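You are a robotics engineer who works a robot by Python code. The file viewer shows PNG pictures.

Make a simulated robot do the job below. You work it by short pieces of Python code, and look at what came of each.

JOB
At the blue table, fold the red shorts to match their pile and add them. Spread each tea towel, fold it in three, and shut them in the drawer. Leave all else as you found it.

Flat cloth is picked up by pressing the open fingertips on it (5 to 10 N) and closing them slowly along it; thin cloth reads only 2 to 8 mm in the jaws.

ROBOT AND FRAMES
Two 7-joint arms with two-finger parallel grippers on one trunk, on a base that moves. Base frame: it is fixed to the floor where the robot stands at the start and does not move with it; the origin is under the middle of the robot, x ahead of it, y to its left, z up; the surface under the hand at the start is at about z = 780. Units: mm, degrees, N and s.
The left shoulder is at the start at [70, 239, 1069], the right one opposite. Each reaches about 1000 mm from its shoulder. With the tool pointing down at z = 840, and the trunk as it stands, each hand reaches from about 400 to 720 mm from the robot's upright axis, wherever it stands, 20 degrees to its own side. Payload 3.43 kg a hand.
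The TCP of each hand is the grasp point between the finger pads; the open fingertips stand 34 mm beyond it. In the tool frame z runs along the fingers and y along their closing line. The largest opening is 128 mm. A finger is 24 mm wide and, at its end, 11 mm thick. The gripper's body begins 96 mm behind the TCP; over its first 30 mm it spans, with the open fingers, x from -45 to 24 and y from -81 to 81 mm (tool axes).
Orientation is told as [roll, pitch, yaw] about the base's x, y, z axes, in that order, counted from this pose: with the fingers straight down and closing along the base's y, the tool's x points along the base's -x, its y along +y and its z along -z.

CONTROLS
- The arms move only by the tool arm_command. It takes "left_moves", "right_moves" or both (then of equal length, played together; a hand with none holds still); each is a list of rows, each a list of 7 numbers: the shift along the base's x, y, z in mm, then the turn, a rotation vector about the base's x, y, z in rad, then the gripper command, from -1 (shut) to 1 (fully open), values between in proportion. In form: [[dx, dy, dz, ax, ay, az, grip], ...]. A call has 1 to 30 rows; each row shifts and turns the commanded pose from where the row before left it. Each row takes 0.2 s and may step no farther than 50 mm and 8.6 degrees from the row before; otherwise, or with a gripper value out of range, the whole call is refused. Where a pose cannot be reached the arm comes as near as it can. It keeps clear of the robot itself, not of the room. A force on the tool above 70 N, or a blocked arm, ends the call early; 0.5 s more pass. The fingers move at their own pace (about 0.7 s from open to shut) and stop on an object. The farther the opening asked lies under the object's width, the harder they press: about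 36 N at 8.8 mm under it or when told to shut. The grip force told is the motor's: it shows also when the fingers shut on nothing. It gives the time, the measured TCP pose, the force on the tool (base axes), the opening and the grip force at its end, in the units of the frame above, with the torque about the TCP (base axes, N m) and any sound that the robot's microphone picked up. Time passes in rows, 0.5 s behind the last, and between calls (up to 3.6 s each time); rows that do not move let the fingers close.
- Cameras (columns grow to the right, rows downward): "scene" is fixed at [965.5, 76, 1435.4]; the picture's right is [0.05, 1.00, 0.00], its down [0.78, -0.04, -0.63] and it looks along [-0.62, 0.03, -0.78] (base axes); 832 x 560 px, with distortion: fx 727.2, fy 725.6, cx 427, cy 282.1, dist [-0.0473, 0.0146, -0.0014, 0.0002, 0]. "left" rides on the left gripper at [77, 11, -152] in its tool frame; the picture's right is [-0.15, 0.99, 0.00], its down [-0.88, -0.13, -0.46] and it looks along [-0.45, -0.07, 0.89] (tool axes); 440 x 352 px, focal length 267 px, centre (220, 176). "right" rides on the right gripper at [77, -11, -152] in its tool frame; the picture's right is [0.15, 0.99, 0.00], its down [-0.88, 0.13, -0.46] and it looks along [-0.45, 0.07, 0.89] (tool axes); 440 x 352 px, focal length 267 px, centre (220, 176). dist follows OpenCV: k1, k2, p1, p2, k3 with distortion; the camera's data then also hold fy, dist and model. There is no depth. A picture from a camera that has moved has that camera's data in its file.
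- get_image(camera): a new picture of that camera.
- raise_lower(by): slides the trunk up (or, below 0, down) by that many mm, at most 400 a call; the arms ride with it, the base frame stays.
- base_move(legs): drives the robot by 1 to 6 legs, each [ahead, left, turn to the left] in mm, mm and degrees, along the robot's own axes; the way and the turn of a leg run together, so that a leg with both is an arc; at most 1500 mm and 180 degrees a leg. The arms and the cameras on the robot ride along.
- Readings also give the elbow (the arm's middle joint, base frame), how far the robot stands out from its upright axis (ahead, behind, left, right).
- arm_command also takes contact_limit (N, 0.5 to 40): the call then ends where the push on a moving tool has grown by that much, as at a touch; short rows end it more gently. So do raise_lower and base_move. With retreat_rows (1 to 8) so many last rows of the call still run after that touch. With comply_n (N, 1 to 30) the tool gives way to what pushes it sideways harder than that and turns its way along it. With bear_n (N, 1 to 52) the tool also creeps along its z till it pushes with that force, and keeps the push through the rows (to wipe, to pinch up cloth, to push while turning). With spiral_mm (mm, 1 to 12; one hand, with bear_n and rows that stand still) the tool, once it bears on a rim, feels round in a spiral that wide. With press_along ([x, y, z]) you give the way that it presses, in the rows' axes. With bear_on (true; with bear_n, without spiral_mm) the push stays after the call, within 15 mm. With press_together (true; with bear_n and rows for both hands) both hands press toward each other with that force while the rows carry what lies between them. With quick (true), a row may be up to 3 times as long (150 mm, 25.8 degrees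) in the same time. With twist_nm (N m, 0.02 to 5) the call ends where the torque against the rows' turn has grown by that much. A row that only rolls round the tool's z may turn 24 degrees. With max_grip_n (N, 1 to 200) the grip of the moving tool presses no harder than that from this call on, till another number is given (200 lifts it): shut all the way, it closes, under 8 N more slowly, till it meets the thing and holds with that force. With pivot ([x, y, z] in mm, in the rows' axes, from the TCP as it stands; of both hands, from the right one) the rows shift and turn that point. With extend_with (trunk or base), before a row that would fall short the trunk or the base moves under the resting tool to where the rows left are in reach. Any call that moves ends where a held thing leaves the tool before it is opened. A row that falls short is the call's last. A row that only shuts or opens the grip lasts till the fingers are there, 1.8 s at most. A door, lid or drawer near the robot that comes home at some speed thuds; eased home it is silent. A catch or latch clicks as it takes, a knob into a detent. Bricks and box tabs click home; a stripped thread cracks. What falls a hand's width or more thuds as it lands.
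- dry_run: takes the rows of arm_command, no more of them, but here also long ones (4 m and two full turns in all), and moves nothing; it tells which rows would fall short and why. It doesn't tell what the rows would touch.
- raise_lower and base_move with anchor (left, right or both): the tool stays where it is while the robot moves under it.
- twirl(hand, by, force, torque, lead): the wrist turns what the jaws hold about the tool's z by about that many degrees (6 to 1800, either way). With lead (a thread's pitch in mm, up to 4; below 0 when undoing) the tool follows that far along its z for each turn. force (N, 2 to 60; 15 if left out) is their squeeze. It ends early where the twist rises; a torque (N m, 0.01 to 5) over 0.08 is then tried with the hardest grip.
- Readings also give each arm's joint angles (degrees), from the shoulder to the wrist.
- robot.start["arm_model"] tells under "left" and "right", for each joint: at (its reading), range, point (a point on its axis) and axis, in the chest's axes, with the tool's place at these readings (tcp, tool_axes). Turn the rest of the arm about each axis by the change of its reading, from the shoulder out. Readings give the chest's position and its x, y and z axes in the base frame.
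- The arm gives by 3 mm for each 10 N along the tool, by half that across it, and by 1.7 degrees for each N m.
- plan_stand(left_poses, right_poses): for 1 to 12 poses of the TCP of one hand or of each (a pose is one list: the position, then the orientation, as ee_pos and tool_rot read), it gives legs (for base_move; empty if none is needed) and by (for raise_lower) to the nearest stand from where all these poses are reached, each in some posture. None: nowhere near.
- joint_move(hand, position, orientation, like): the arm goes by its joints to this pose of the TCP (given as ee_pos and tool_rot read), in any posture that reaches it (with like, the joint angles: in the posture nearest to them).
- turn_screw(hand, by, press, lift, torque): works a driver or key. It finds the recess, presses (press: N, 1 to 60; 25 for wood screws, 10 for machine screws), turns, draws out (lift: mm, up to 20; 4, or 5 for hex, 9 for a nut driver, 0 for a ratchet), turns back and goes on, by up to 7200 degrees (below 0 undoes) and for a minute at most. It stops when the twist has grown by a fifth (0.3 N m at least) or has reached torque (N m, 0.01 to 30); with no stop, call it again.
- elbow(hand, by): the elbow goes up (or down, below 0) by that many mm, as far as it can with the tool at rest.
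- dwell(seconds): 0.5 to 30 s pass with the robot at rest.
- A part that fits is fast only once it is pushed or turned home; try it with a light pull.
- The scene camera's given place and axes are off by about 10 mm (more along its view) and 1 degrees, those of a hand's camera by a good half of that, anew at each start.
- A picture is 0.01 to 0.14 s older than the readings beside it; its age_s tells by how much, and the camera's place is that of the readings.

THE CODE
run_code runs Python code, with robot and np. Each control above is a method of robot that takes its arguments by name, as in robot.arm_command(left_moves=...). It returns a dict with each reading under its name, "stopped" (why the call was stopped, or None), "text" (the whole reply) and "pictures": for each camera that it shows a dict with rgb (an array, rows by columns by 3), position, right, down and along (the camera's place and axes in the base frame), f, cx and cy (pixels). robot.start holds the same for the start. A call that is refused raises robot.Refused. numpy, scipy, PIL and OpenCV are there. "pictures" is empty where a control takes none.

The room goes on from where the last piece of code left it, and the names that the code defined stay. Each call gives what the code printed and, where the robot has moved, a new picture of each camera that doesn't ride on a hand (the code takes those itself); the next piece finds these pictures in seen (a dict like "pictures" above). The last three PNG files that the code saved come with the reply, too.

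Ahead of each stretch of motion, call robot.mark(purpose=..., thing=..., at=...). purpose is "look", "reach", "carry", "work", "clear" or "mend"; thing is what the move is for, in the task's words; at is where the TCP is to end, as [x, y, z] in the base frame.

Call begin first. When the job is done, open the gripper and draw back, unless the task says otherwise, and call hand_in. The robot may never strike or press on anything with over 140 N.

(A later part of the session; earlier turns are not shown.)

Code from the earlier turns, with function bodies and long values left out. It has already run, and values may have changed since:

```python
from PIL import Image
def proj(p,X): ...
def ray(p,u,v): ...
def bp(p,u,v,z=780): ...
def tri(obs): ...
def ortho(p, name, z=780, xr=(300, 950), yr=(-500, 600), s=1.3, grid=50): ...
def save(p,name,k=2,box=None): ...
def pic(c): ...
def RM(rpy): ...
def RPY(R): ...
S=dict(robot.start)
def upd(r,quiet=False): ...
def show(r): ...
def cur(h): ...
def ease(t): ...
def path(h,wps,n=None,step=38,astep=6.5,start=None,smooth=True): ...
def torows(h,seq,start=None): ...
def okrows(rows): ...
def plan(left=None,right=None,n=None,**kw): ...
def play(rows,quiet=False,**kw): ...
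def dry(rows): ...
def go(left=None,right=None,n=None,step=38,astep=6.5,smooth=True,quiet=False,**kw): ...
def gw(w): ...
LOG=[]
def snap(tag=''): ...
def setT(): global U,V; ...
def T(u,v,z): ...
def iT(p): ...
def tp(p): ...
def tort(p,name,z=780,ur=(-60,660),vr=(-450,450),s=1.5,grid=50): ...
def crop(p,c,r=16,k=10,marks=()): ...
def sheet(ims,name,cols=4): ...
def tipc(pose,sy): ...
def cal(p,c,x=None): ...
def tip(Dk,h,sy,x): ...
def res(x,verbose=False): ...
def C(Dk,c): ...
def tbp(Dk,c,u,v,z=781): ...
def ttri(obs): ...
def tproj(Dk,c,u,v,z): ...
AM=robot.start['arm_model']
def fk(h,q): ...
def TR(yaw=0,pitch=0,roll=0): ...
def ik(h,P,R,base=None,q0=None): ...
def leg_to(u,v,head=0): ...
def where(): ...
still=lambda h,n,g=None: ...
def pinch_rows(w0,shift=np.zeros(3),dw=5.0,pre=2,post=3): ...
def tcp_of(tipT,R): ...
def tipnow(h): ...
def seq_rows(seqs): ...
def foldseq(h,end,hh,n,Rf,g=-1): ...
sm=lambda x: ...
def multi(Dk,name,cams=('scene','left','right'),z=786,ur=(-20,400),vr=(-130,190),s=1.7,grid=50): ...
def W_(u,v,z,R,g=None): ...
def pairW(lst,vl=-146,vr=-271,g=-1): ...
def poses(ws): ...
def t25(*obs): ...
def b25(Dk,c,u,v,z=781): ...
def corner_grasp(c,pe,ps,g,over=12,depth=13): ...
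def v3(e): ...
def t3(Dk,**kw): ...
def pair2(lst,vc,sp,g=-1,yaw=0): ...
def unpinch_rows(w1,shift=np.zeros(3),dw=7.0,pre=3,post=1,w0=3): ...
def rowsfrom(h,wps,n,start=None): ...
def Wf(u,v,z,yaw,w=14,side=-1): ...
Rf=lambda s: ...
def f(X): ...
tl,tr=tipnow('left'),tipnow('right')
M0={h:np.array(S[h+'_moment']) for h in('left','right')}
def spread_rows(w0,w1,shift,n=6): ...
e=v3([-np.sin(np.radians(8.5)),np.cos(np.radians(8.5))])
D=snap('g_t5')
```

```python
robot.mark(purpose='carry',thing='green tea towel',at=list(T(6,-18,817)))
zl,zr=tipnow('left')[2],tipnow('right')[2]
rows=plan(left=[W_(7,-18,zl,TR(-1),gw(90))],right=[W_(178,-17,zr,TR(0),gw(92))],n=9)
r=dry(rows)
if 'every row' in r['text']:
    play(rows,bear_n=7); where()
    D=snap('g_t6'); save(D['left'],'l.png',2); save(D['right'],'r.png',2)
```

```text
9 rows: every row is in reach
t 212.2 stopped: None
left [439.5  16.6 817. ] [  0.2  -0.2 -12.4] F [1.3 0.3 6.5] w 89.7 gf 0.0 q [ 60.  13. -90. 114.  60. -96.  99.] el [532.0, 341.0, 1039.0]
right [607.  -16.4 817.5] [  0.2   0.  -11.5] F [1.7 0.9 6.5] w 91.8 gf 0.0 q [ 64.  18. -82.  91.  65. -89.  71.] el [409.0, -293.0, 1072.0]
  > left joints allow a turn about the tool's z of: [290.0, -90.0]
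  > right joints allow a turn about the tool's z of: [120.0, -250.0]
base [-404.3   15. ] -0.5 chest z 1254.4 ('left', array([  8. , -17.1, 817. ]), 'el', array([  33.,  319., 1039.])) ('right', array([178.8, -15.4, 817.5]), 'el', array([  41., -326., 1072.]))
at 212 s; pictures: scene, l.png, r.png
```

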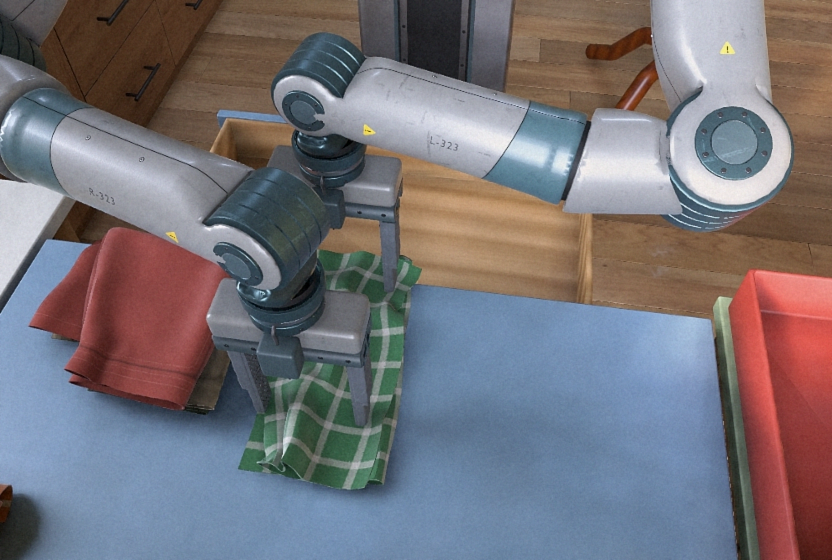

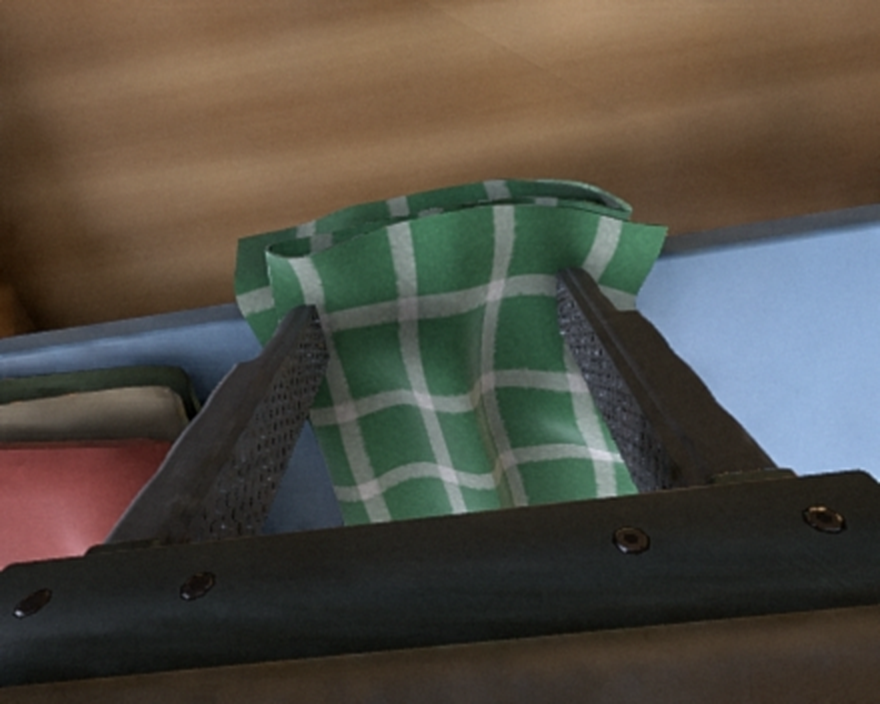

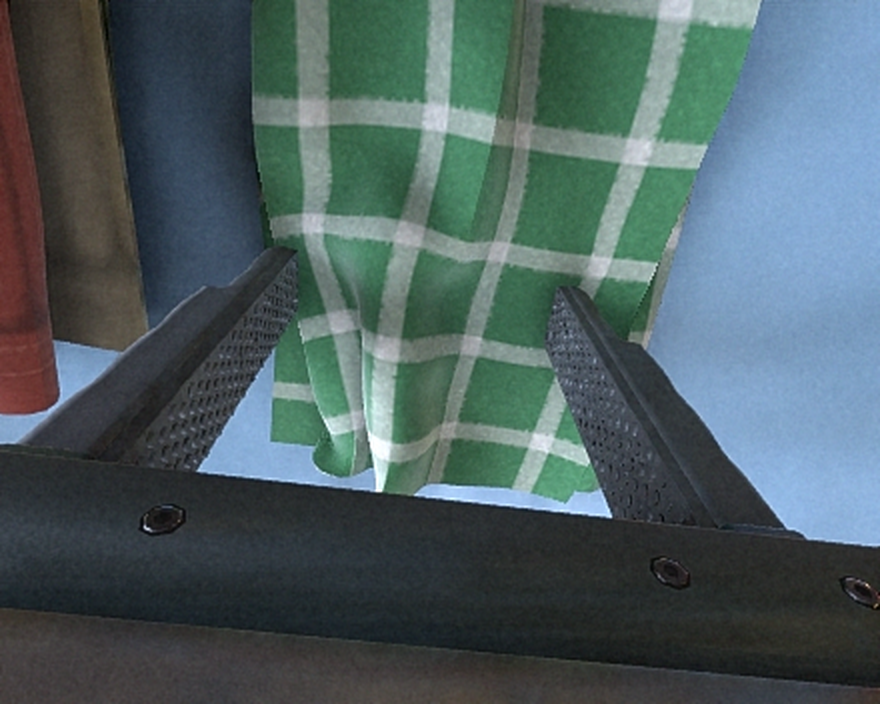

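```python
import inspect
where()
```

```text
base [-404.3   15. ] -0.5 chest z 1254.4 ('left', array([  8. , -17.1, 817. ]), 'el', array([  33.,  319., 1039.])) ('right', array([178.8, -15.4, 817.5]), 'el', array([  41., -326., 1072.]))
at 212 s; pictures: none, as the robot has not moved
```

```python
D=snap('ctx2_start')
save(D['scene'],'a.png',2)
Image.fromarray(np.hstack([D['left']['rgb'],D['right']['rgb']])).resize((1760,704),Image.LANCZOS).save('b.png')
tort(C(D,'scene'),'c.png',z=782,ur=(-120,640),vr=(-450,450),s=1.6)
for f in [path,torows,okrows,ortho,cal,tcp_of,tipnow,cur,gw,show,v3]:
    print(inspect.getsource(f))
print([d['tag'] for d in LOG])
```

```text
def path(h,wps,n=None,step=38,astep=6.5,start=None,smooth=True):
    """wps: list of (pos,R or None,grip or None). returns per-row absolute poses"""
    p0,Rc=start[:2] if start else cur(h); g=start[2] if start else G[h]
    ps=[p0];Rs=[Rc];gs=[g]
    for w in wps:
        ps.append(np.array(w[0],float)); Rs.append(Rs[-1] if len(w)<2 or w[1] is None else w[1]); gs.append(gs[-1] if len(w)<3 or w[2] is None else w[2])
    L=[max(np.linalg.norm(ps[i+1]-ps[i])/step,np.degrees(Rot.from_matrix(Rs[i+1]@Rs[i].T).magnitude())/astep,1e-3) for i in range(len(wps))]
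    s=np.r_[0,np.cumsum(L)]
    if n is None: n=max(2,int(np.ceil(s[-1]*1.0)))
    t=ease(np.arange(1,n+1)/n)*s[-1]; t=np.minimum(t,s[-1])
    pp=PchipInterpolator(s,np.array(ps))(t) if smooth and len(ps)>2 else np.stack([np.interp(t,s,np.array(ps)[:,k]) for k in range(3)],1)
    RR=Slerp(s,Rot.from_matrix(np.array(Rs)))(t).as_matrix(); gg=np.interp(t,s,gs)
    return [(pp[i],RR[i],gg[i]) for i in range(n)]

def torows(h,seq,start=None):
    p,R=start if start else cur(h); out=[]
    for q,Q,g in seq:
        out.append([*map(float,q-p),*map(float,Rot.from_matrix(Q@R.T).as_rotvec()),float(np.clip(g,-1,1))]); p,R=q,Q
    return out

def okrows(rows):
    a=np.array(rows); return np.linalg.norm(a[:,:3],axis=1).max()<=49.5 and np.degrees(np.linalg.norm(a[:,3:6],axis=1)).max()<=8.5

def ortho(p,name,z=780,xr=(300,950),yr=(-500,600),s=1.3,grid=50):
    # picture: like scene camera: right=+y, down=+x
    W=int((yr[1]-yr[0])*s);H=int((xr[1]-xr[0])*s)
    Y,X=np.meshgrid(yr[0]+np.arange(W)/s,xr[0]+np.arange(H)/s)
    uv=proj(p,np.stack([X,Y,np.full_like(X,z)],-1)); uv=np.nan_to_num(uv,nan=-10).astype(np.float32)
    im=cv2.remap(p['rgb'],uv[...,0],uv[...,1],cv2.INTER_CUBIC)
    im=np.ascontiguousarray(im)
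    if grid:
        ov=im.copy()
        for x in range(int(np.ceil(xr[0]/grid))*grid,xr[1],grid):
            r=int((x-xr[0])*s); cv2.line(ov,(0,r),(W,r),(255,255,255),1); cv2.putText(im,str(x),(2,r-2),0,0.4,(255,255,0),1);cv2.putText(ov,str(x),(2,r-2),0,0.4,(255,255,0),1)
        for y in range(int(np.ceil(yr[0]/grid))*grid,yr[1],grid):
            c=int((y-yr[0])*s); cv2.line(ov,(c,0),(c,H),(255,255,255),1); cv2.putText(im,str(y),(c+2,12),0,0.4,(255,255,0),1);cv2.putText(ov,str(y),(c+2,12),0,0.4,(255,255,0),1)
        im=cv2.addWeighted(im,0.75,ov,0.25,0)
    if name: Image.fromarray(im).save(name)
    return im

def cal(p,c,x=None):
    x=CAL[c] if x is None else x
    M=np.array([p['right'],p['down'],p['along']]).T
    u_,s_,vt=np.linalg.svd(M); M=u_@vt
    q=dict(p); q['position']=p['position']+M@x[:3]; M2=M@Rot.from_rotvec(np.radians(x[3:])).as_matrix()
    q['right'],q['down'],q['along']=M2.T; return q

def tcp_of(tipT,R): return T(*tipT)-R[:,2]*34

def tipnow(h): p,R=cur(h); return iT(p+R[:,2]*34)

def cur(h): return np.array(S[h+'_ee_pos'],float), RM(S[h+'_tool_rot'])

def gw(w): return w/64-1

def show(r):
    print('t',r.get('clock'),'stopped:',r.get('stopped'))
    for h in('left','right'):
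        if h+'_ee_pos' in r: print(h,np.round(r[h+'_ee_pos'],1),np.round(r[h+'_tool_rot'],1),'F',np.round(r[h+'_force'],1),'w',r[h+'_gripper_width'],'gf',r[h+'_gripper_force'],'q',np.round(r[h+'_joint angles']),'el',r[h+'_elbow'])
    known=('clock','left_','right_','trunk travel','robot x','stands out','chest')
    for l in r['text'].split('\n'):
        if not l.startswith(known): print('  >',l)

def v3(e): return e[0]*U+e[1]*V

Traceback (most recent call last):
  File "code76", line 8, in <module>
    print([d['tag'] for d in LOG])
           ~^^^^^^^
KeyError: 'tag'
at 212 s; pictures: a.png, b.png, c.png
```

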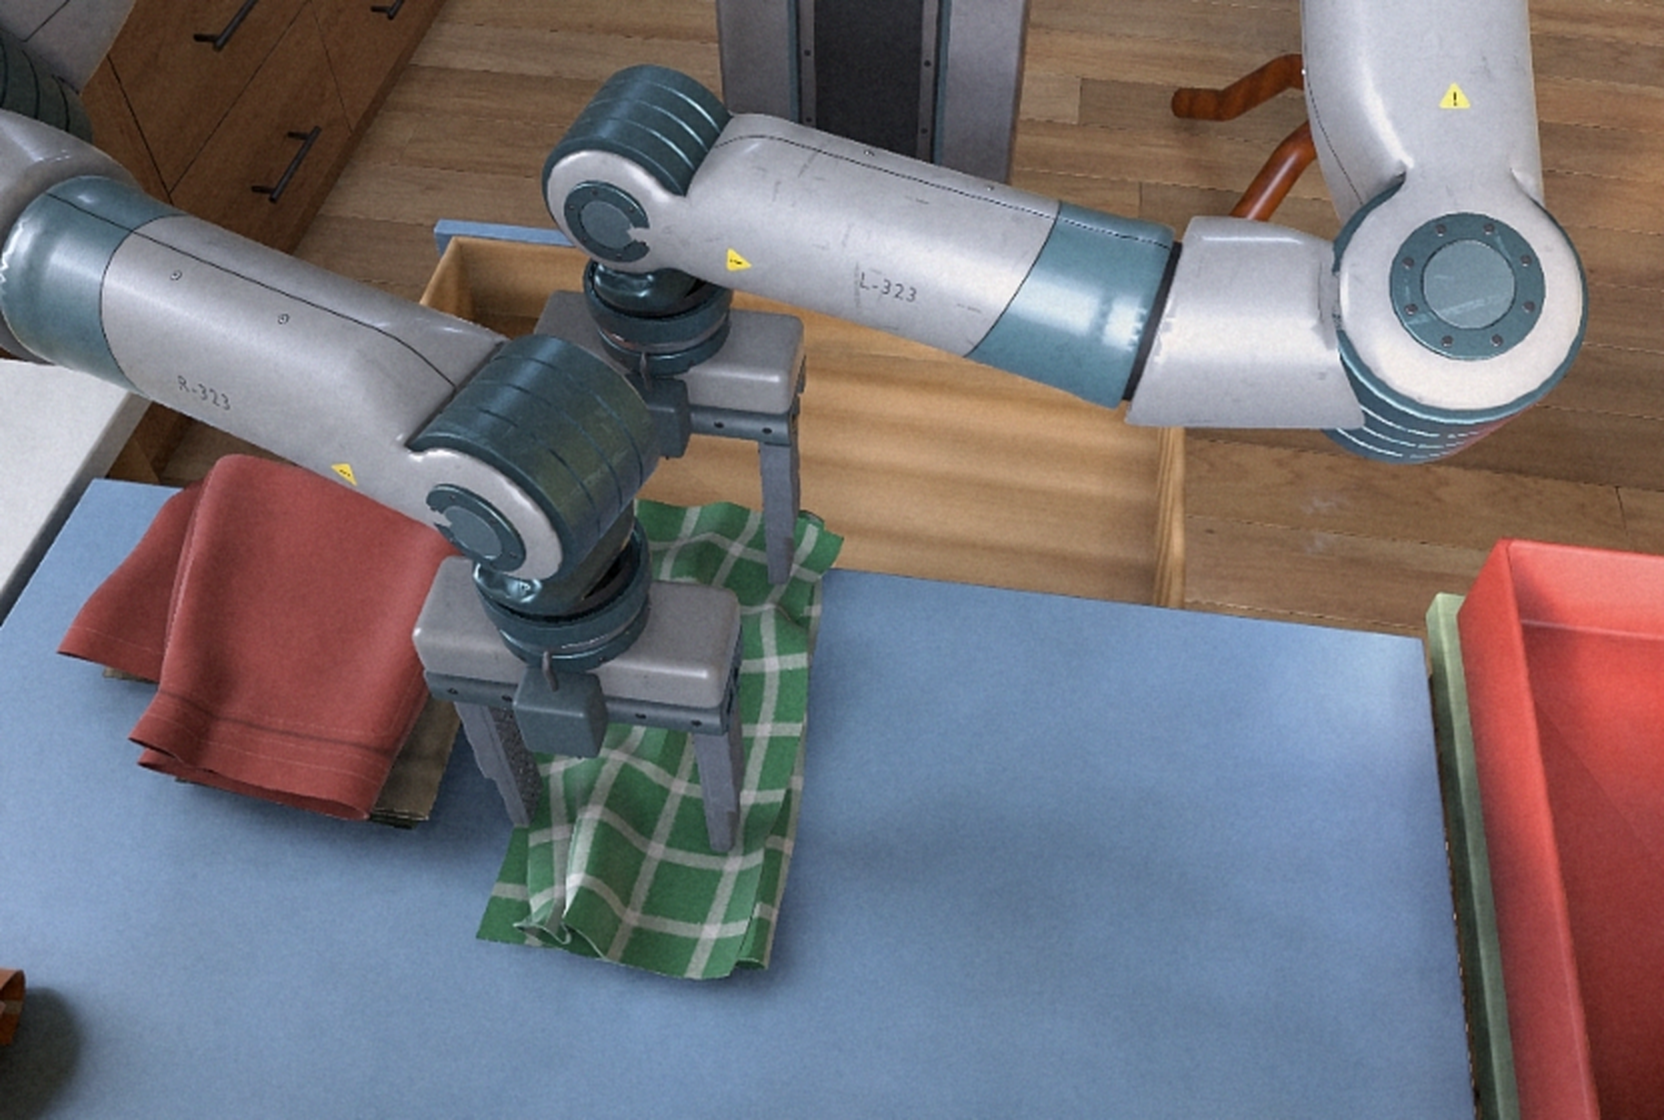

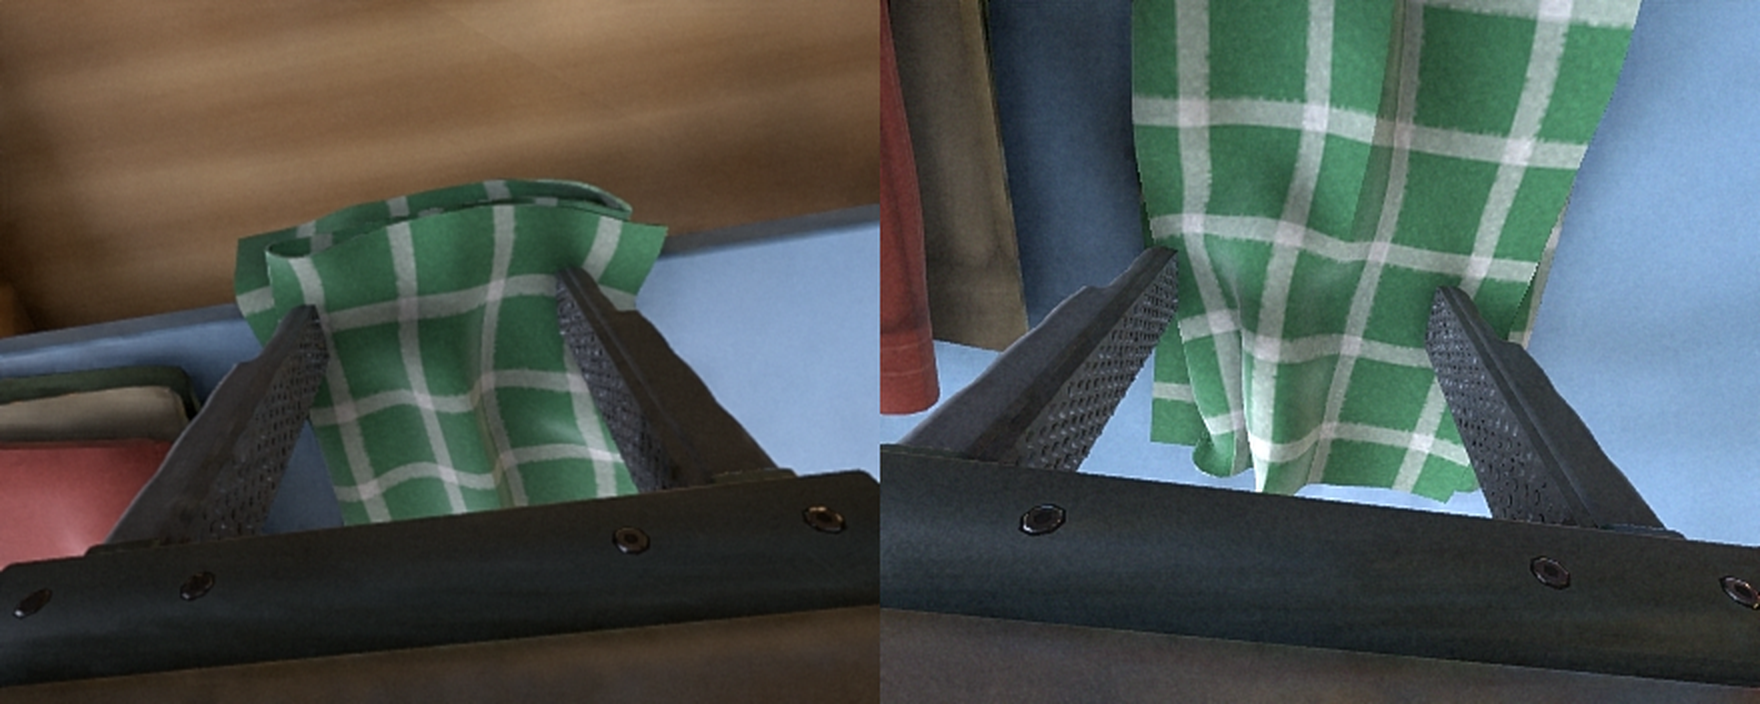

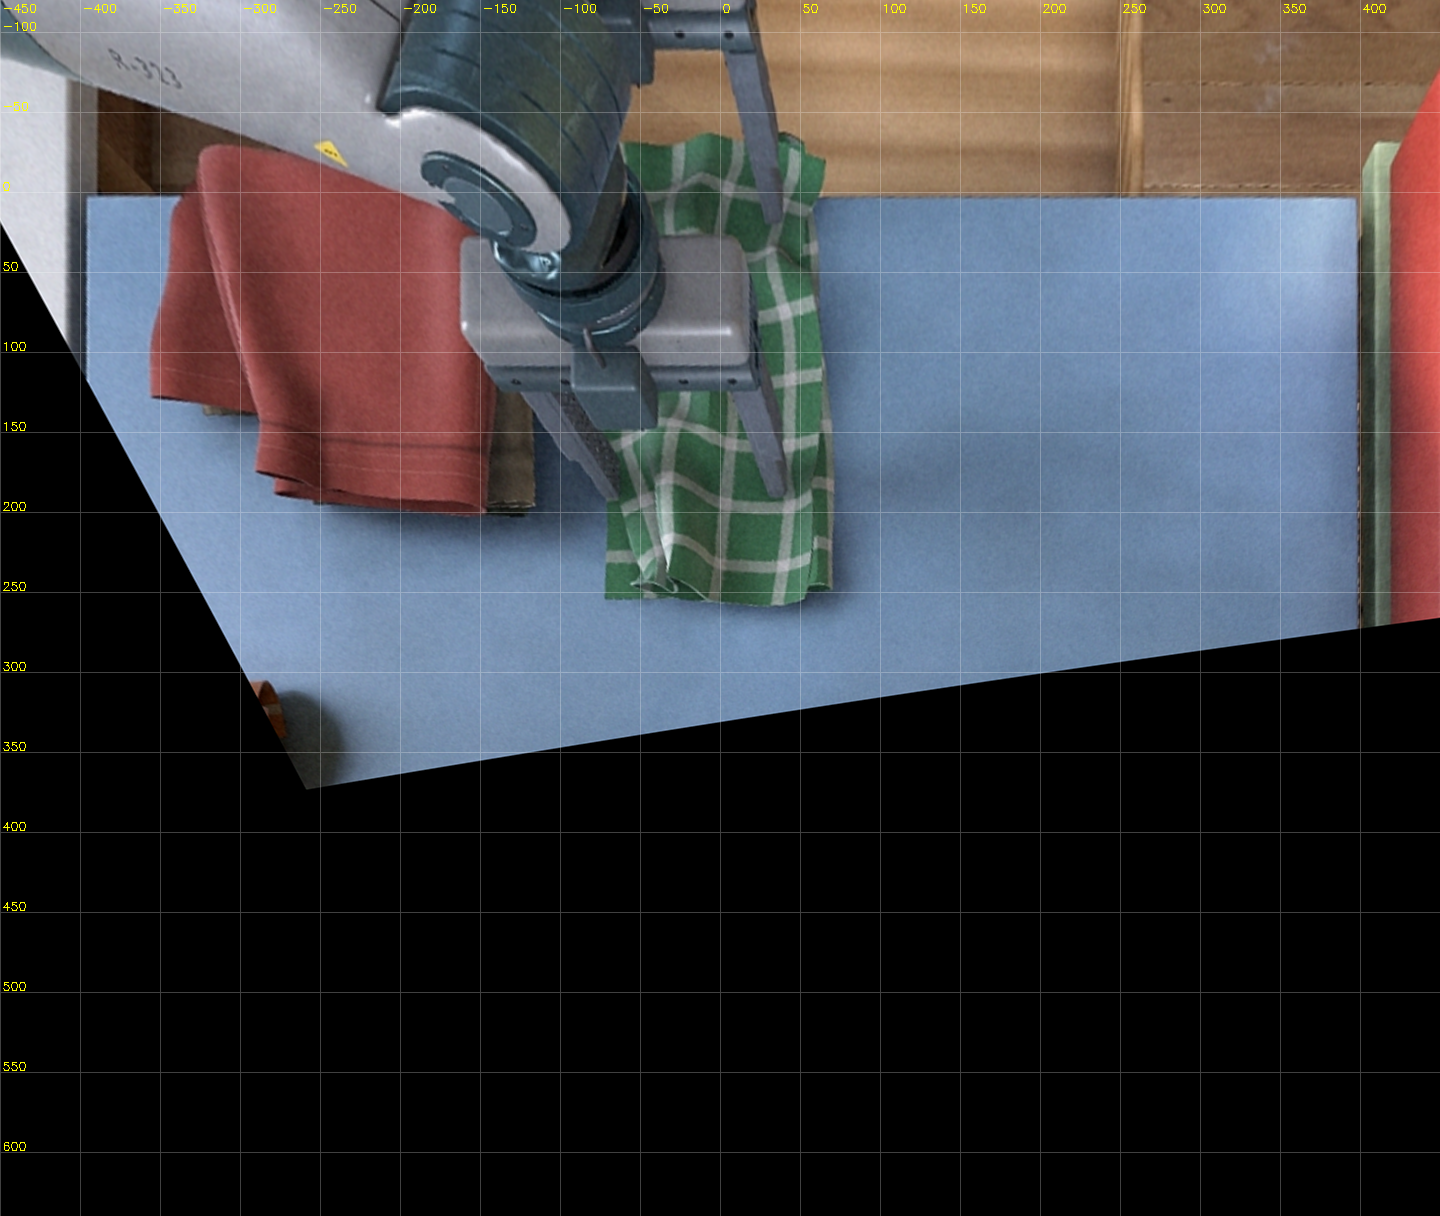

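```python
print([d.get('tag') for d in LOG])
for px in [(440,0),(290,255),(170,470),(1180,105),(1240,215)]:
    print(px,tbp(D,'scene',px[0]/2,px[1]/2,0),tbp(D,'scene',px[0]/2,px[1]/2,60))
print(S['stands out'] if 'stands out' in S else [k for k in S])
```

```text
[None, 'look1', 'after drive', 'hover1', 'pinch1', 'fold1', 'rel1', 'prebrush', 'prebrush2', 'brush1', 'brush2', 'hover2', 'pinch2', 'lift2', 'overpile', 'overpile2', 'lay1', 'lay2', 'laid', 'laid2', 'g_hi', 'g_hover', 'g_pinch', 'g_pinch2', 'g_lift', 'g_hang', 'g_lay', 'g_open', 'g_c1', 'g_c2', 'g_c3', 'g_c4', 'g_c5', 'g_c6', 'g_c7', 'g_c8', 'g_c9', 'g_f0', 'g_f1', 'g_f2', 'g_f3', 'h0', 'h1', 'h2', 'g_t0', 'g_t1', 'g_t2', 'g_t3', 'g_t4', 'g_t5', 'g_t6', 'ctx2_start']
(440, 0) [-1803.9  -959.      0. ] [-1707.5  -912.9    60. ]
(290, 255) [-1075.9  -952.1     0. ] [-1009.7  -906.3    60. ]
(170, 470) [-630.8 -941.7    0. ] [-583.2 -896.4   60. ]
(1180, 105) [-1677.    389.4     0. ] [-1585.9   379.4    60. ]
(1240, 215) [-1393.5   484.9     0. ] [-1314.2   470.9    60. ]
[630.0, 300.0, 360.0, 410.0]
at 212 s; pictures: none, as the robot has not moved
```

```python
def chk(h,wps,base,q=None):
    for w in wps:
        e,q,el=ik(h,w[0],w[1],base,q)
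        wr=iT(w[0]-w[1][:,2]*np.linalg.norm(fk(h,q)[2][5]-fk(h,q)[0]))
        print(h,np.round(iT(w[0]+w[1][:,2]*34)),e,q,el,'wrist rel',np.round(wr-np.array(base[:3])))
    return q
print(AM['left']['range'])
for base in [(-640,-80,1200),(-660,-80,1150)]:
    print(base)
    q=chk('left',[W_(-70,-18,860,TR(-90,60)),W_(-8,-18,778,TR(-90,65)),W_(-130,-18,775,TR(-90,50)),W_(-190,-18,750,TR(-90,35)),W_(-240,-18,703,TR(-90,15)),W_(-240,-175,703,TR(-90,15)),W_(-220,-175,820,TR(-90,10))],base)
    q=chk('right',[W_(-60,-230,900,TR(0,0)),W_(-60,-18,800,TR(0,0)),W_(-60,-18,688,TR(0,0)),W_(-60,-175,688,TR(0,0))],base)
```

```text
[[-66.0, 170.0], [-23.0, 147.0], [-147.0, 147.0], [2.0, 144.0], [-164.0, 164.0], [-115.0, 115.0], [-172.0, 172.0]]
(-640, -80, 1200)
left [-70. -18. 860.] 0.0 [96, 5, -139, 132, 19, -99, 56] [-145, 178, 1221] wrist rel [ 336.   62. -205.]
left [ -8. -18. 778.] 0.0 [86, 5, -144, 114, 8, -93, 55] [-148, 180, 1146] wrist rel [ 387.   62. -308.]
left [-130.  -18.  775.] 0.0 [86, 6, -140, 130, 19, -98, 56] [-148, 179, 1148] wrist rel [ 303.   62. -251.]
left [-190.  -18.  750.] 0.0 [86, 8, -136, 134, 29, -89, 54] [-149, 193, 1148] wrist rel [ 295.   62. -229.]
left [-240.  -18.  703.] 0.0 [85, 11, -133, 129, 43, -71, 44] [-152, 220, 1145] wrist rel [ 330.   62. -236.]
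left [-240. -175.  703.] 0.0 [82, -7, -124, 112, 56, -73, 41] [-158, 81, 1124] wrist rel [ 330.  -95. -236.]
left [-220. -175.  820.] 0.0 [93, -2, -112, 116, 74, -74, 31] [-147, 116, 1210] wrist rel [ 373.  -95. -114.]
right [ -60. -230.  900.] 0.0 [75, 33, -74, 105, 80, -101, 69] [-208, -528, 1112] wrist rel [ 580. -150.  -30.]
right [-60. -18. 800.] 0.0 [70, 7, -81, 85, 69, -94, 76] [-170, -338, 1056] wrist rel [ 580.   62. -130.]
right [-60. -18. 688.] 0.0 [62, 5, -86, 76, 63, -85, 72] [-193, -326, 1003] wrist rel [ 580.   62. -242.]
right [ -60. -175.  688.] 0.0 [61, 25, -85, 91, 64, -83, 67] [-218, -469, 1012] wrist rel [ 580.  -95. -242.]
(-660, -80, 1150)
left [-70. -18. 860.] 0.0 [100, 10, -133, 133, 23, -97, 50] [-171, 210, 1207] wrist rel [ 356.   62. -155.]
left [ -8. -18. 778.] 0.0 [91, 8, -140, 117, 11, -91, 51] [-166, 198, 1138] wrist rel [ 407.   62. -258.]
left [-130.  -18.  775.] 0.0 [92, 8, -135, 133, 24, -96, 52] [-166, 198, 1145] wrist rel [ 323.   62. -201.]
left [-190.  -18.  750.] 0.0 [92, 10, -131, 137, 35, -88, 50] [-168, 212, 1145] wrist rel [ 315.   62. -179.]
left [-240.  -18.  703.] 0.0 [90, 14, -128, 131, 50, -71, 39] [-172, 239, 1135] wrist rel [ 350.   62. -186.]
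left [-240. -175.  703.] 0.0 [87, -5, -119, 114, 61, -74, 38] [-171, 94, 1114] wrist rel [ 350.  -95. -186.]
left [-220. -175.  820.] 0.0 [96, 0, -107, 115, 80, -76, 26] [-167, 131, 1191] wrist rel [393. -95. -64.]
right [ -60. -230.  900.] 0.0 [79, 32, -71, 101, 83, -104, 67] [-217, -518, 1090] wrist rel [ 600. -150.   20.]
right [-60. -18. 800.] 0.0 [74, 6, -79, 83, 73, -97, 74] [-180, -333, 1038] wrist rel [600.  62. -80.]
right [-60. -18. 688.] 0.0 [66, 5, -84, 77, 66, -88, 71] [-199, -325, 982] wrist rel [ 600.   62. -192.]
right [ -60. -175.  688.] 0.0 [65, 25, -83, 91, 68, -87, 66] [-225, -469, 987] wrist rel [ 600.  -95. -192.]
at 212 s; pictures: none, as the robot has not moved
```

```python
rows=plan(left=[W_(8,-17,812,TR(0,0),gw(90)),W_(60,30,850,TR(-35,15),gw(70)),W_(186,77,860,TR(-90,60),gw(50))],
          right=[W_(179,-15,812,TR(0,0),gw(90)),W_(185,-50,870,TR(0,0),gw(90)),W_(196,-150,905,TR(0,0),gw(90))])
r=dry(rows)
```

```text
18 rows: every row is in reach
at 212 s; pictures: scene
```

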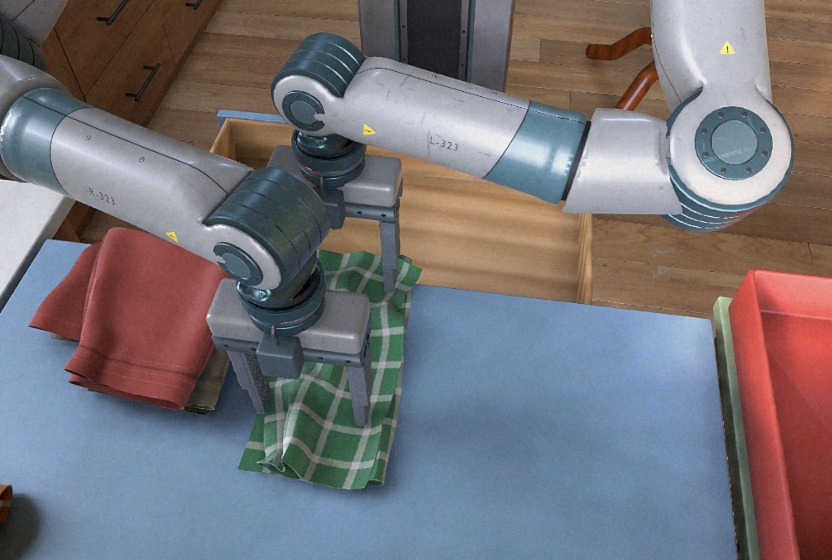

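```python
robot.mark(purpose='reach',thing='green tea towel',at=list(map(float,W_(-8,-18,778,TR(-90,65))[0])))
r=play(rows,quiet=True); print(r['stopped'])
D1=snap('g_d0')
r=robot.base_move(legs=[leg_to(-660,-80,0)]); upd(r); where()
D=snap('g_d1')
save(D['scene'],'a.png',2)
Image.fromarray(np.hstack([D['left']['rgb'],D['right']['rgb']])).resize((1760,704),Image.LANCZOS).save('b.png')
Image.fromarray(np.hstack([D1['left']['rgb'],D1['right']['rgb']])).resize((1760,704),Image.LANCZOS).save('c.png')
print(tipnow('left'),tipnow('right'))
```

```text
None
t 219.0 stopped: None
left [334.   38.6 873. ] [  60.1    0.4 -101.4] F [ 2.2 -1.3 -2.2] w 50.7 gf 0.0 q [  83.   12. -133.  124.    9. -100.   44.] el [312.0, 294.0, 1179.0]
right [ 327.7 -192.8  935. ] [ -0.3   0.1 -11.7] F [0.6 0.  0.4] w 88.8 gf 0.1 q [ 71.  34. -75. 102.  75. -97.  65.] el [99.0, -441.0, 1142.0]
base [-662.3  -80.9] 0.3 chest z 1254.0 ('left', array([-99.7, -16.9, 873. ]), 'el', array([-173.,  229., 1179.])) ('right', array([ -59. , -244.8,  935. ]), 'el', array([-233., -534., 1142.]))
[-70.25169711 -16.62973989 856.05182987] [ -59.02862693 -244.95012921  901.00051785]
at 219 s; pictures: scene, a.png, b.png, c.png
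```

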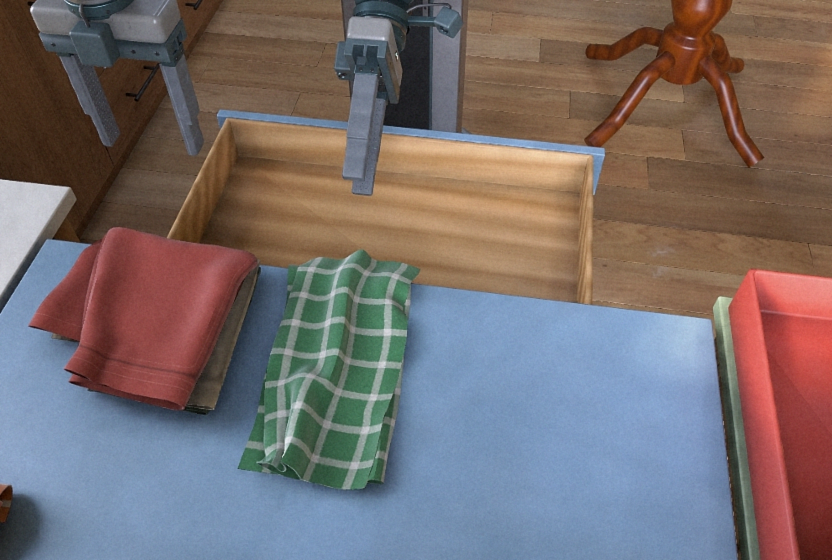

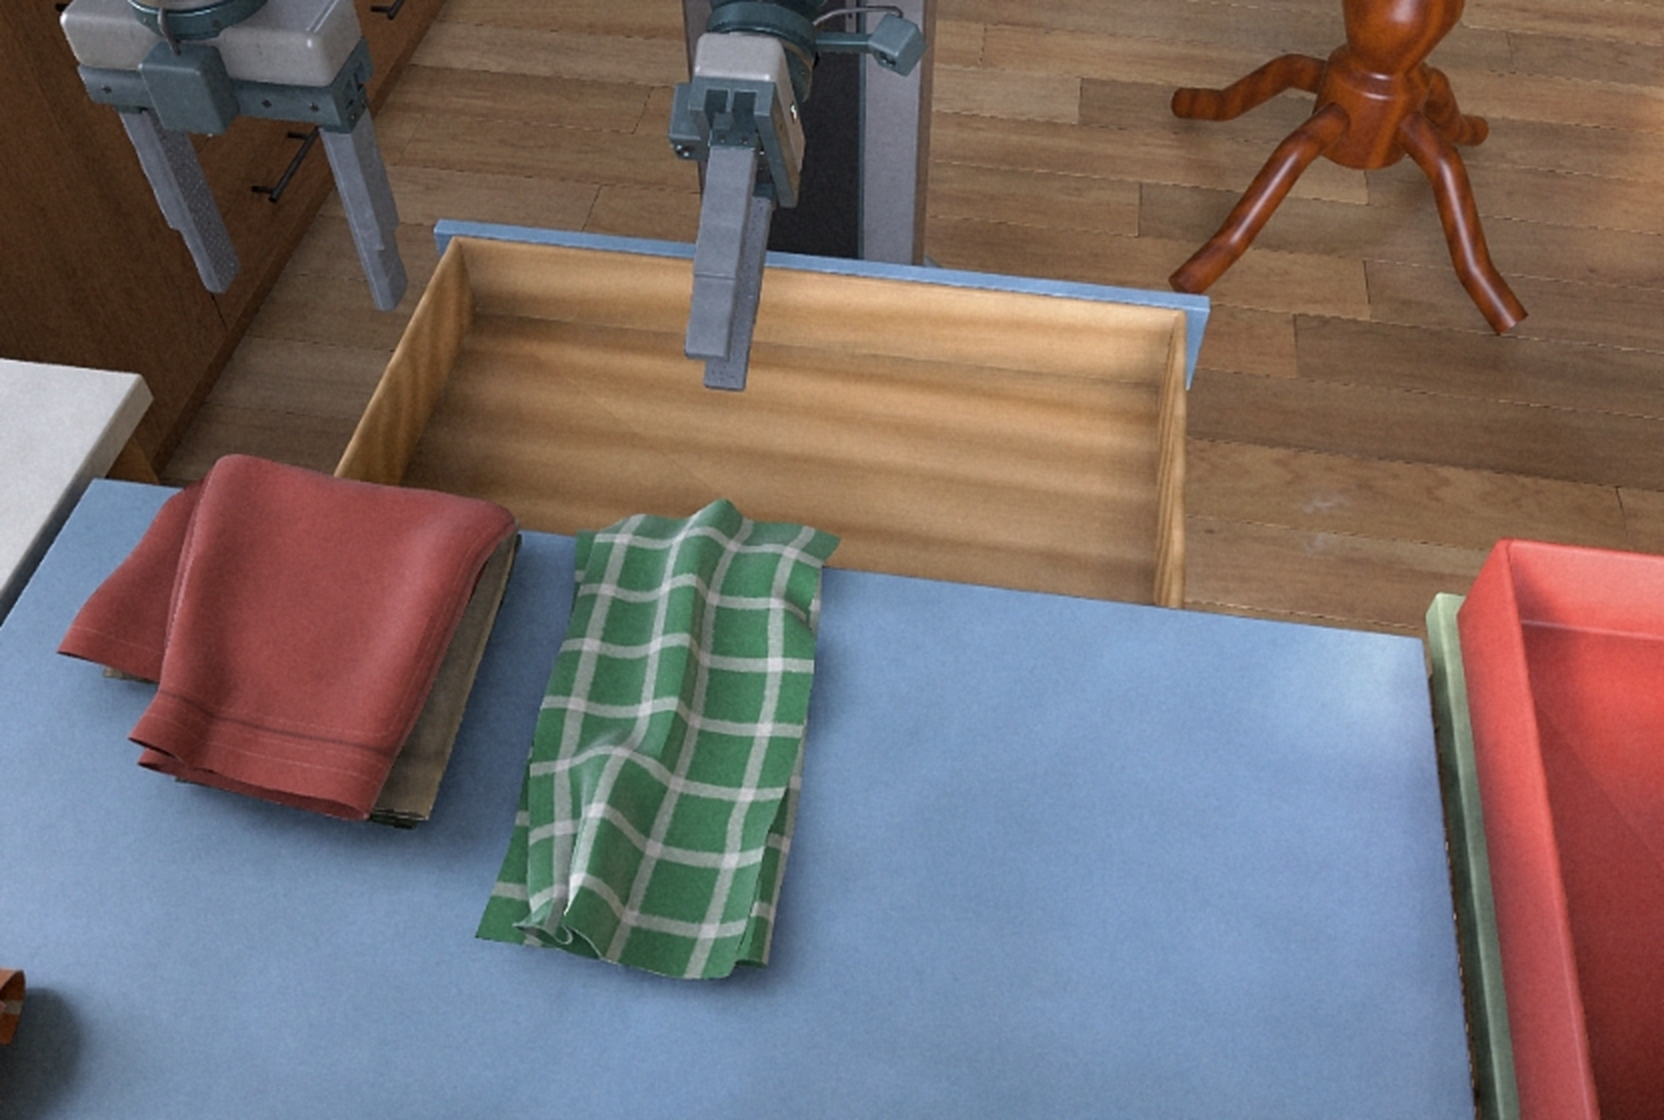

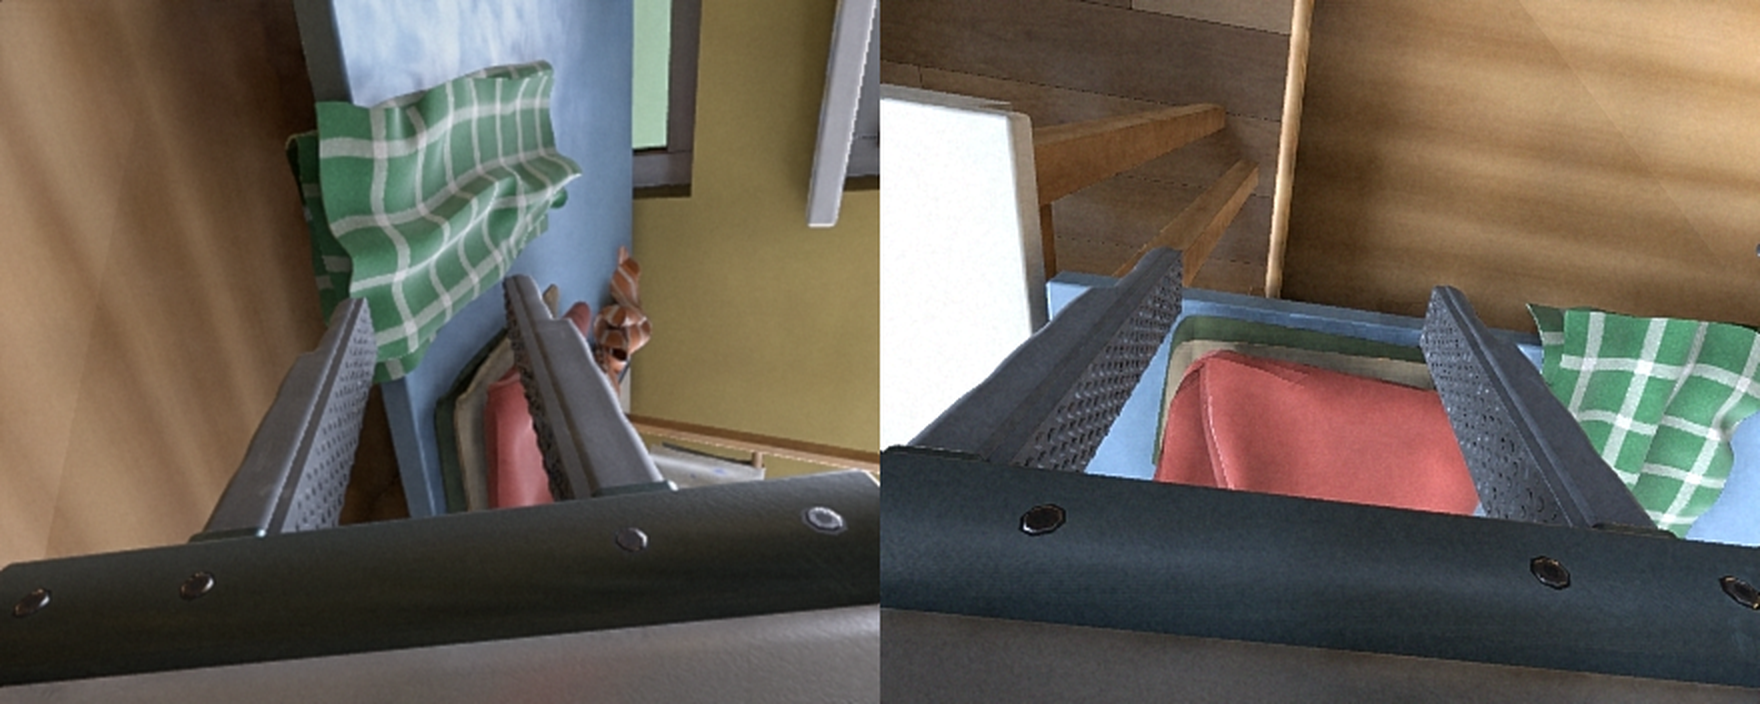

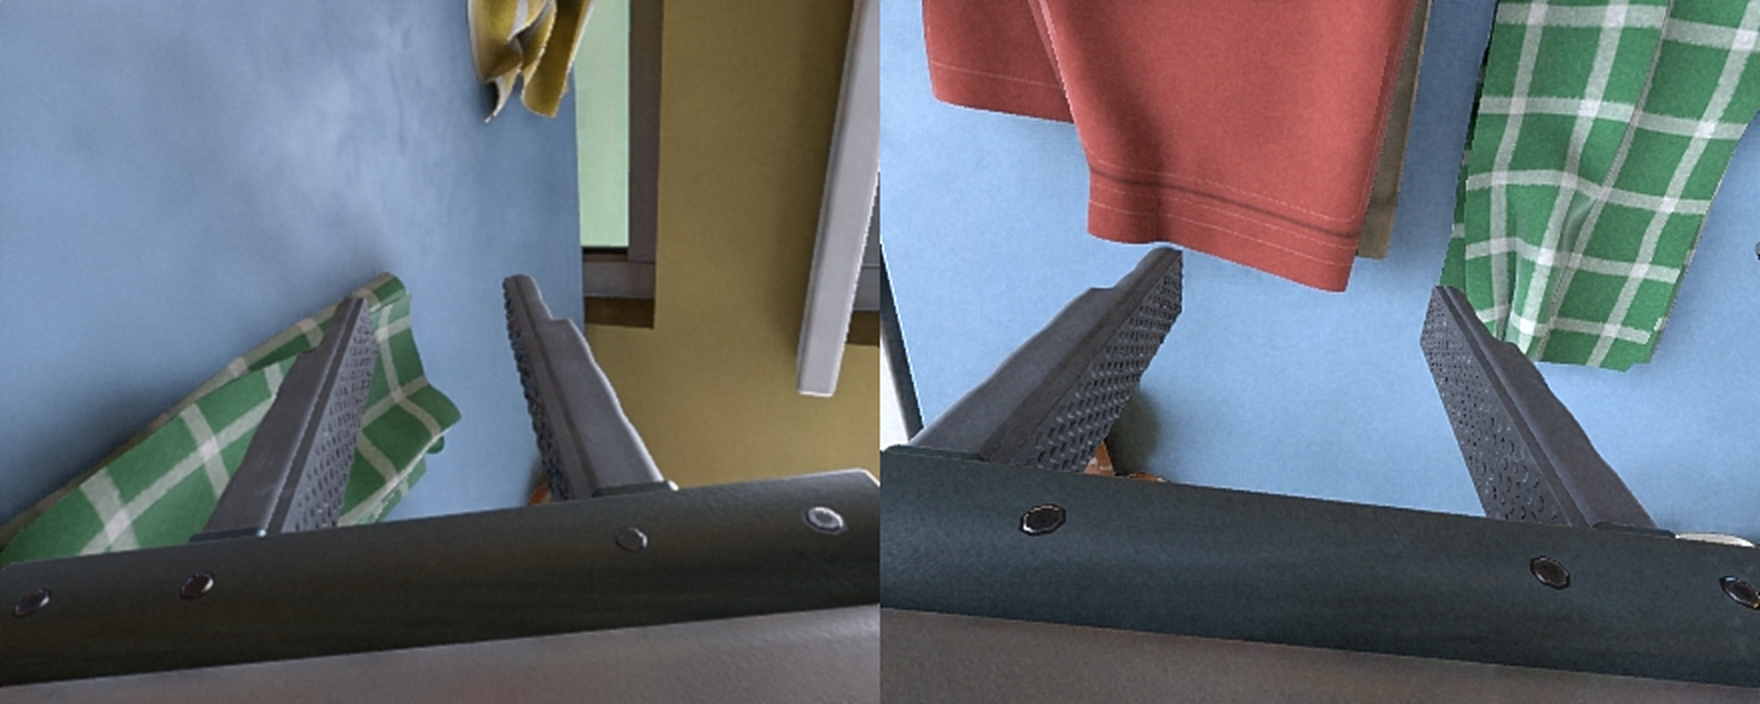

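```python
print(ttri([(D,'scene',841/2,537/2),(D,'left',318/2,102/2)]))
print(ttri([(D,'scene',722/2,499/2),(D,'left',352/2,256/2)]))
print(ttri([(D,'scene',576/2,531/2),(D,'right',(1527-880)/2,303/2)]))
a=Image.fromarray(D['left']['rgb']).crop((120,20,320,220)).resize((800,800),Image.LANCZOS)
b=Image.fromarray(D['right']['rgb']).crop((290,110,440,280)).resize((706,800),Image.LANCZOS)
Image.fromarray(np.hstack([a,b])).save('a.png')
```

```text
(array([-22.9,  63.6, 778.3]), [array([-0.4, -0. ]), array([-0.2, -0.5])])
(array([-33.5,  -7.6, 787.2]), [array([1.2, 0.4]), array([0.6, 1.5])])
(array([-21.1, -98.8, 757. ]), [array([ 0.7, -0.4]), array([-0.8,  0.3])])
at 219 s; pictures: a.png
```

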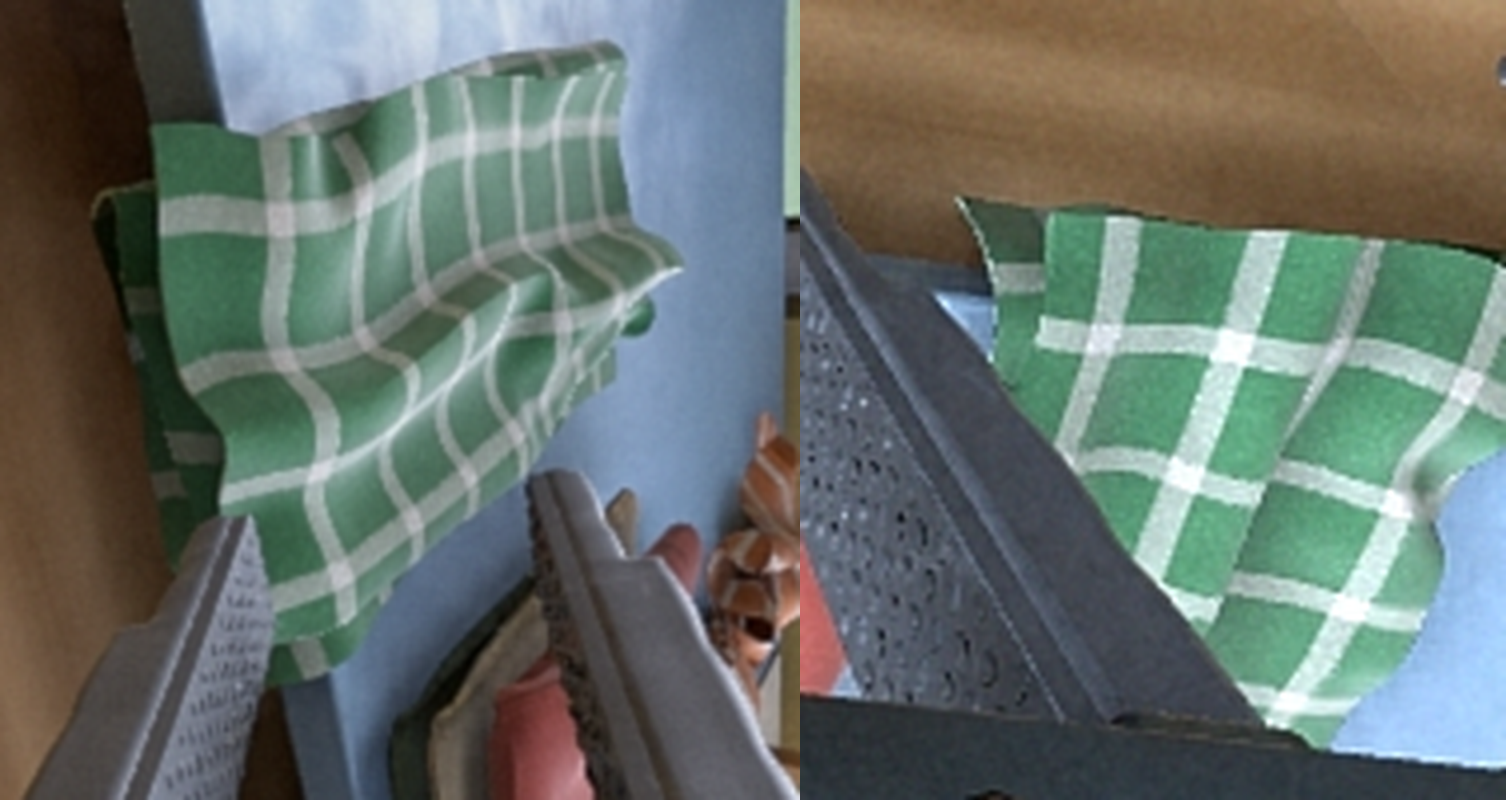

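```python
RS=TR(-90,72)
rows=plan(left=[W_(-66,-15,815,TR(-90,68),gw(76)),W_(-48,-15,791,RS,gw(76)),W_(5,-15,774,RS,gw(76))],step=22)
r=dry(rows)
if 'every row' in r['text']:
    r=play(rows); where(); print(tipnow('left'))
    D=snap('g_d2')
    Image.fromarray(np.hstack([D['left']['rgb'],D['right']['rgb']])).resize((1760,704),Image.LANCZOS).save('b.png')
```

```text
7 rows: every row is in reach
t 220.9 stopped: None
left [405.1  26.  784.5] [ 7.190e+01 -1.000e-01 -1.015e+02] F [ 2.8 -1.7 -2.4] w 75.7 gf 0.1 q [  62.   18. -121.  100.  -18.  -90.   32.] el [263.0, 343.0, 1045.0]
right [ 327.4 -192.7  935.2] [ -0.3   0.1 -11.7] F [0.5 0.5 0.8] w 88.8 gf 0.1 q [ 71.  34. -75. 102.  75. -97.  65.] el [99.0, -441.0, 1142.0]
  > left joints allow a turn about the tool's z of: [220.0, -230.0]
base [-662.3  -80.9] 0.3 chest z 1254.1 ('left', array([-27.5, -14.8, 784.5]), 'el', array([-231.,  267., 1045.])) ('right', array([ -59.3, -244.7,  935.2]), 'el', array([-233., -534., 1142.]))
[  4.77010108 -14.72804535 773.93701748]
at 221 s; pictures: scene, b.png
```

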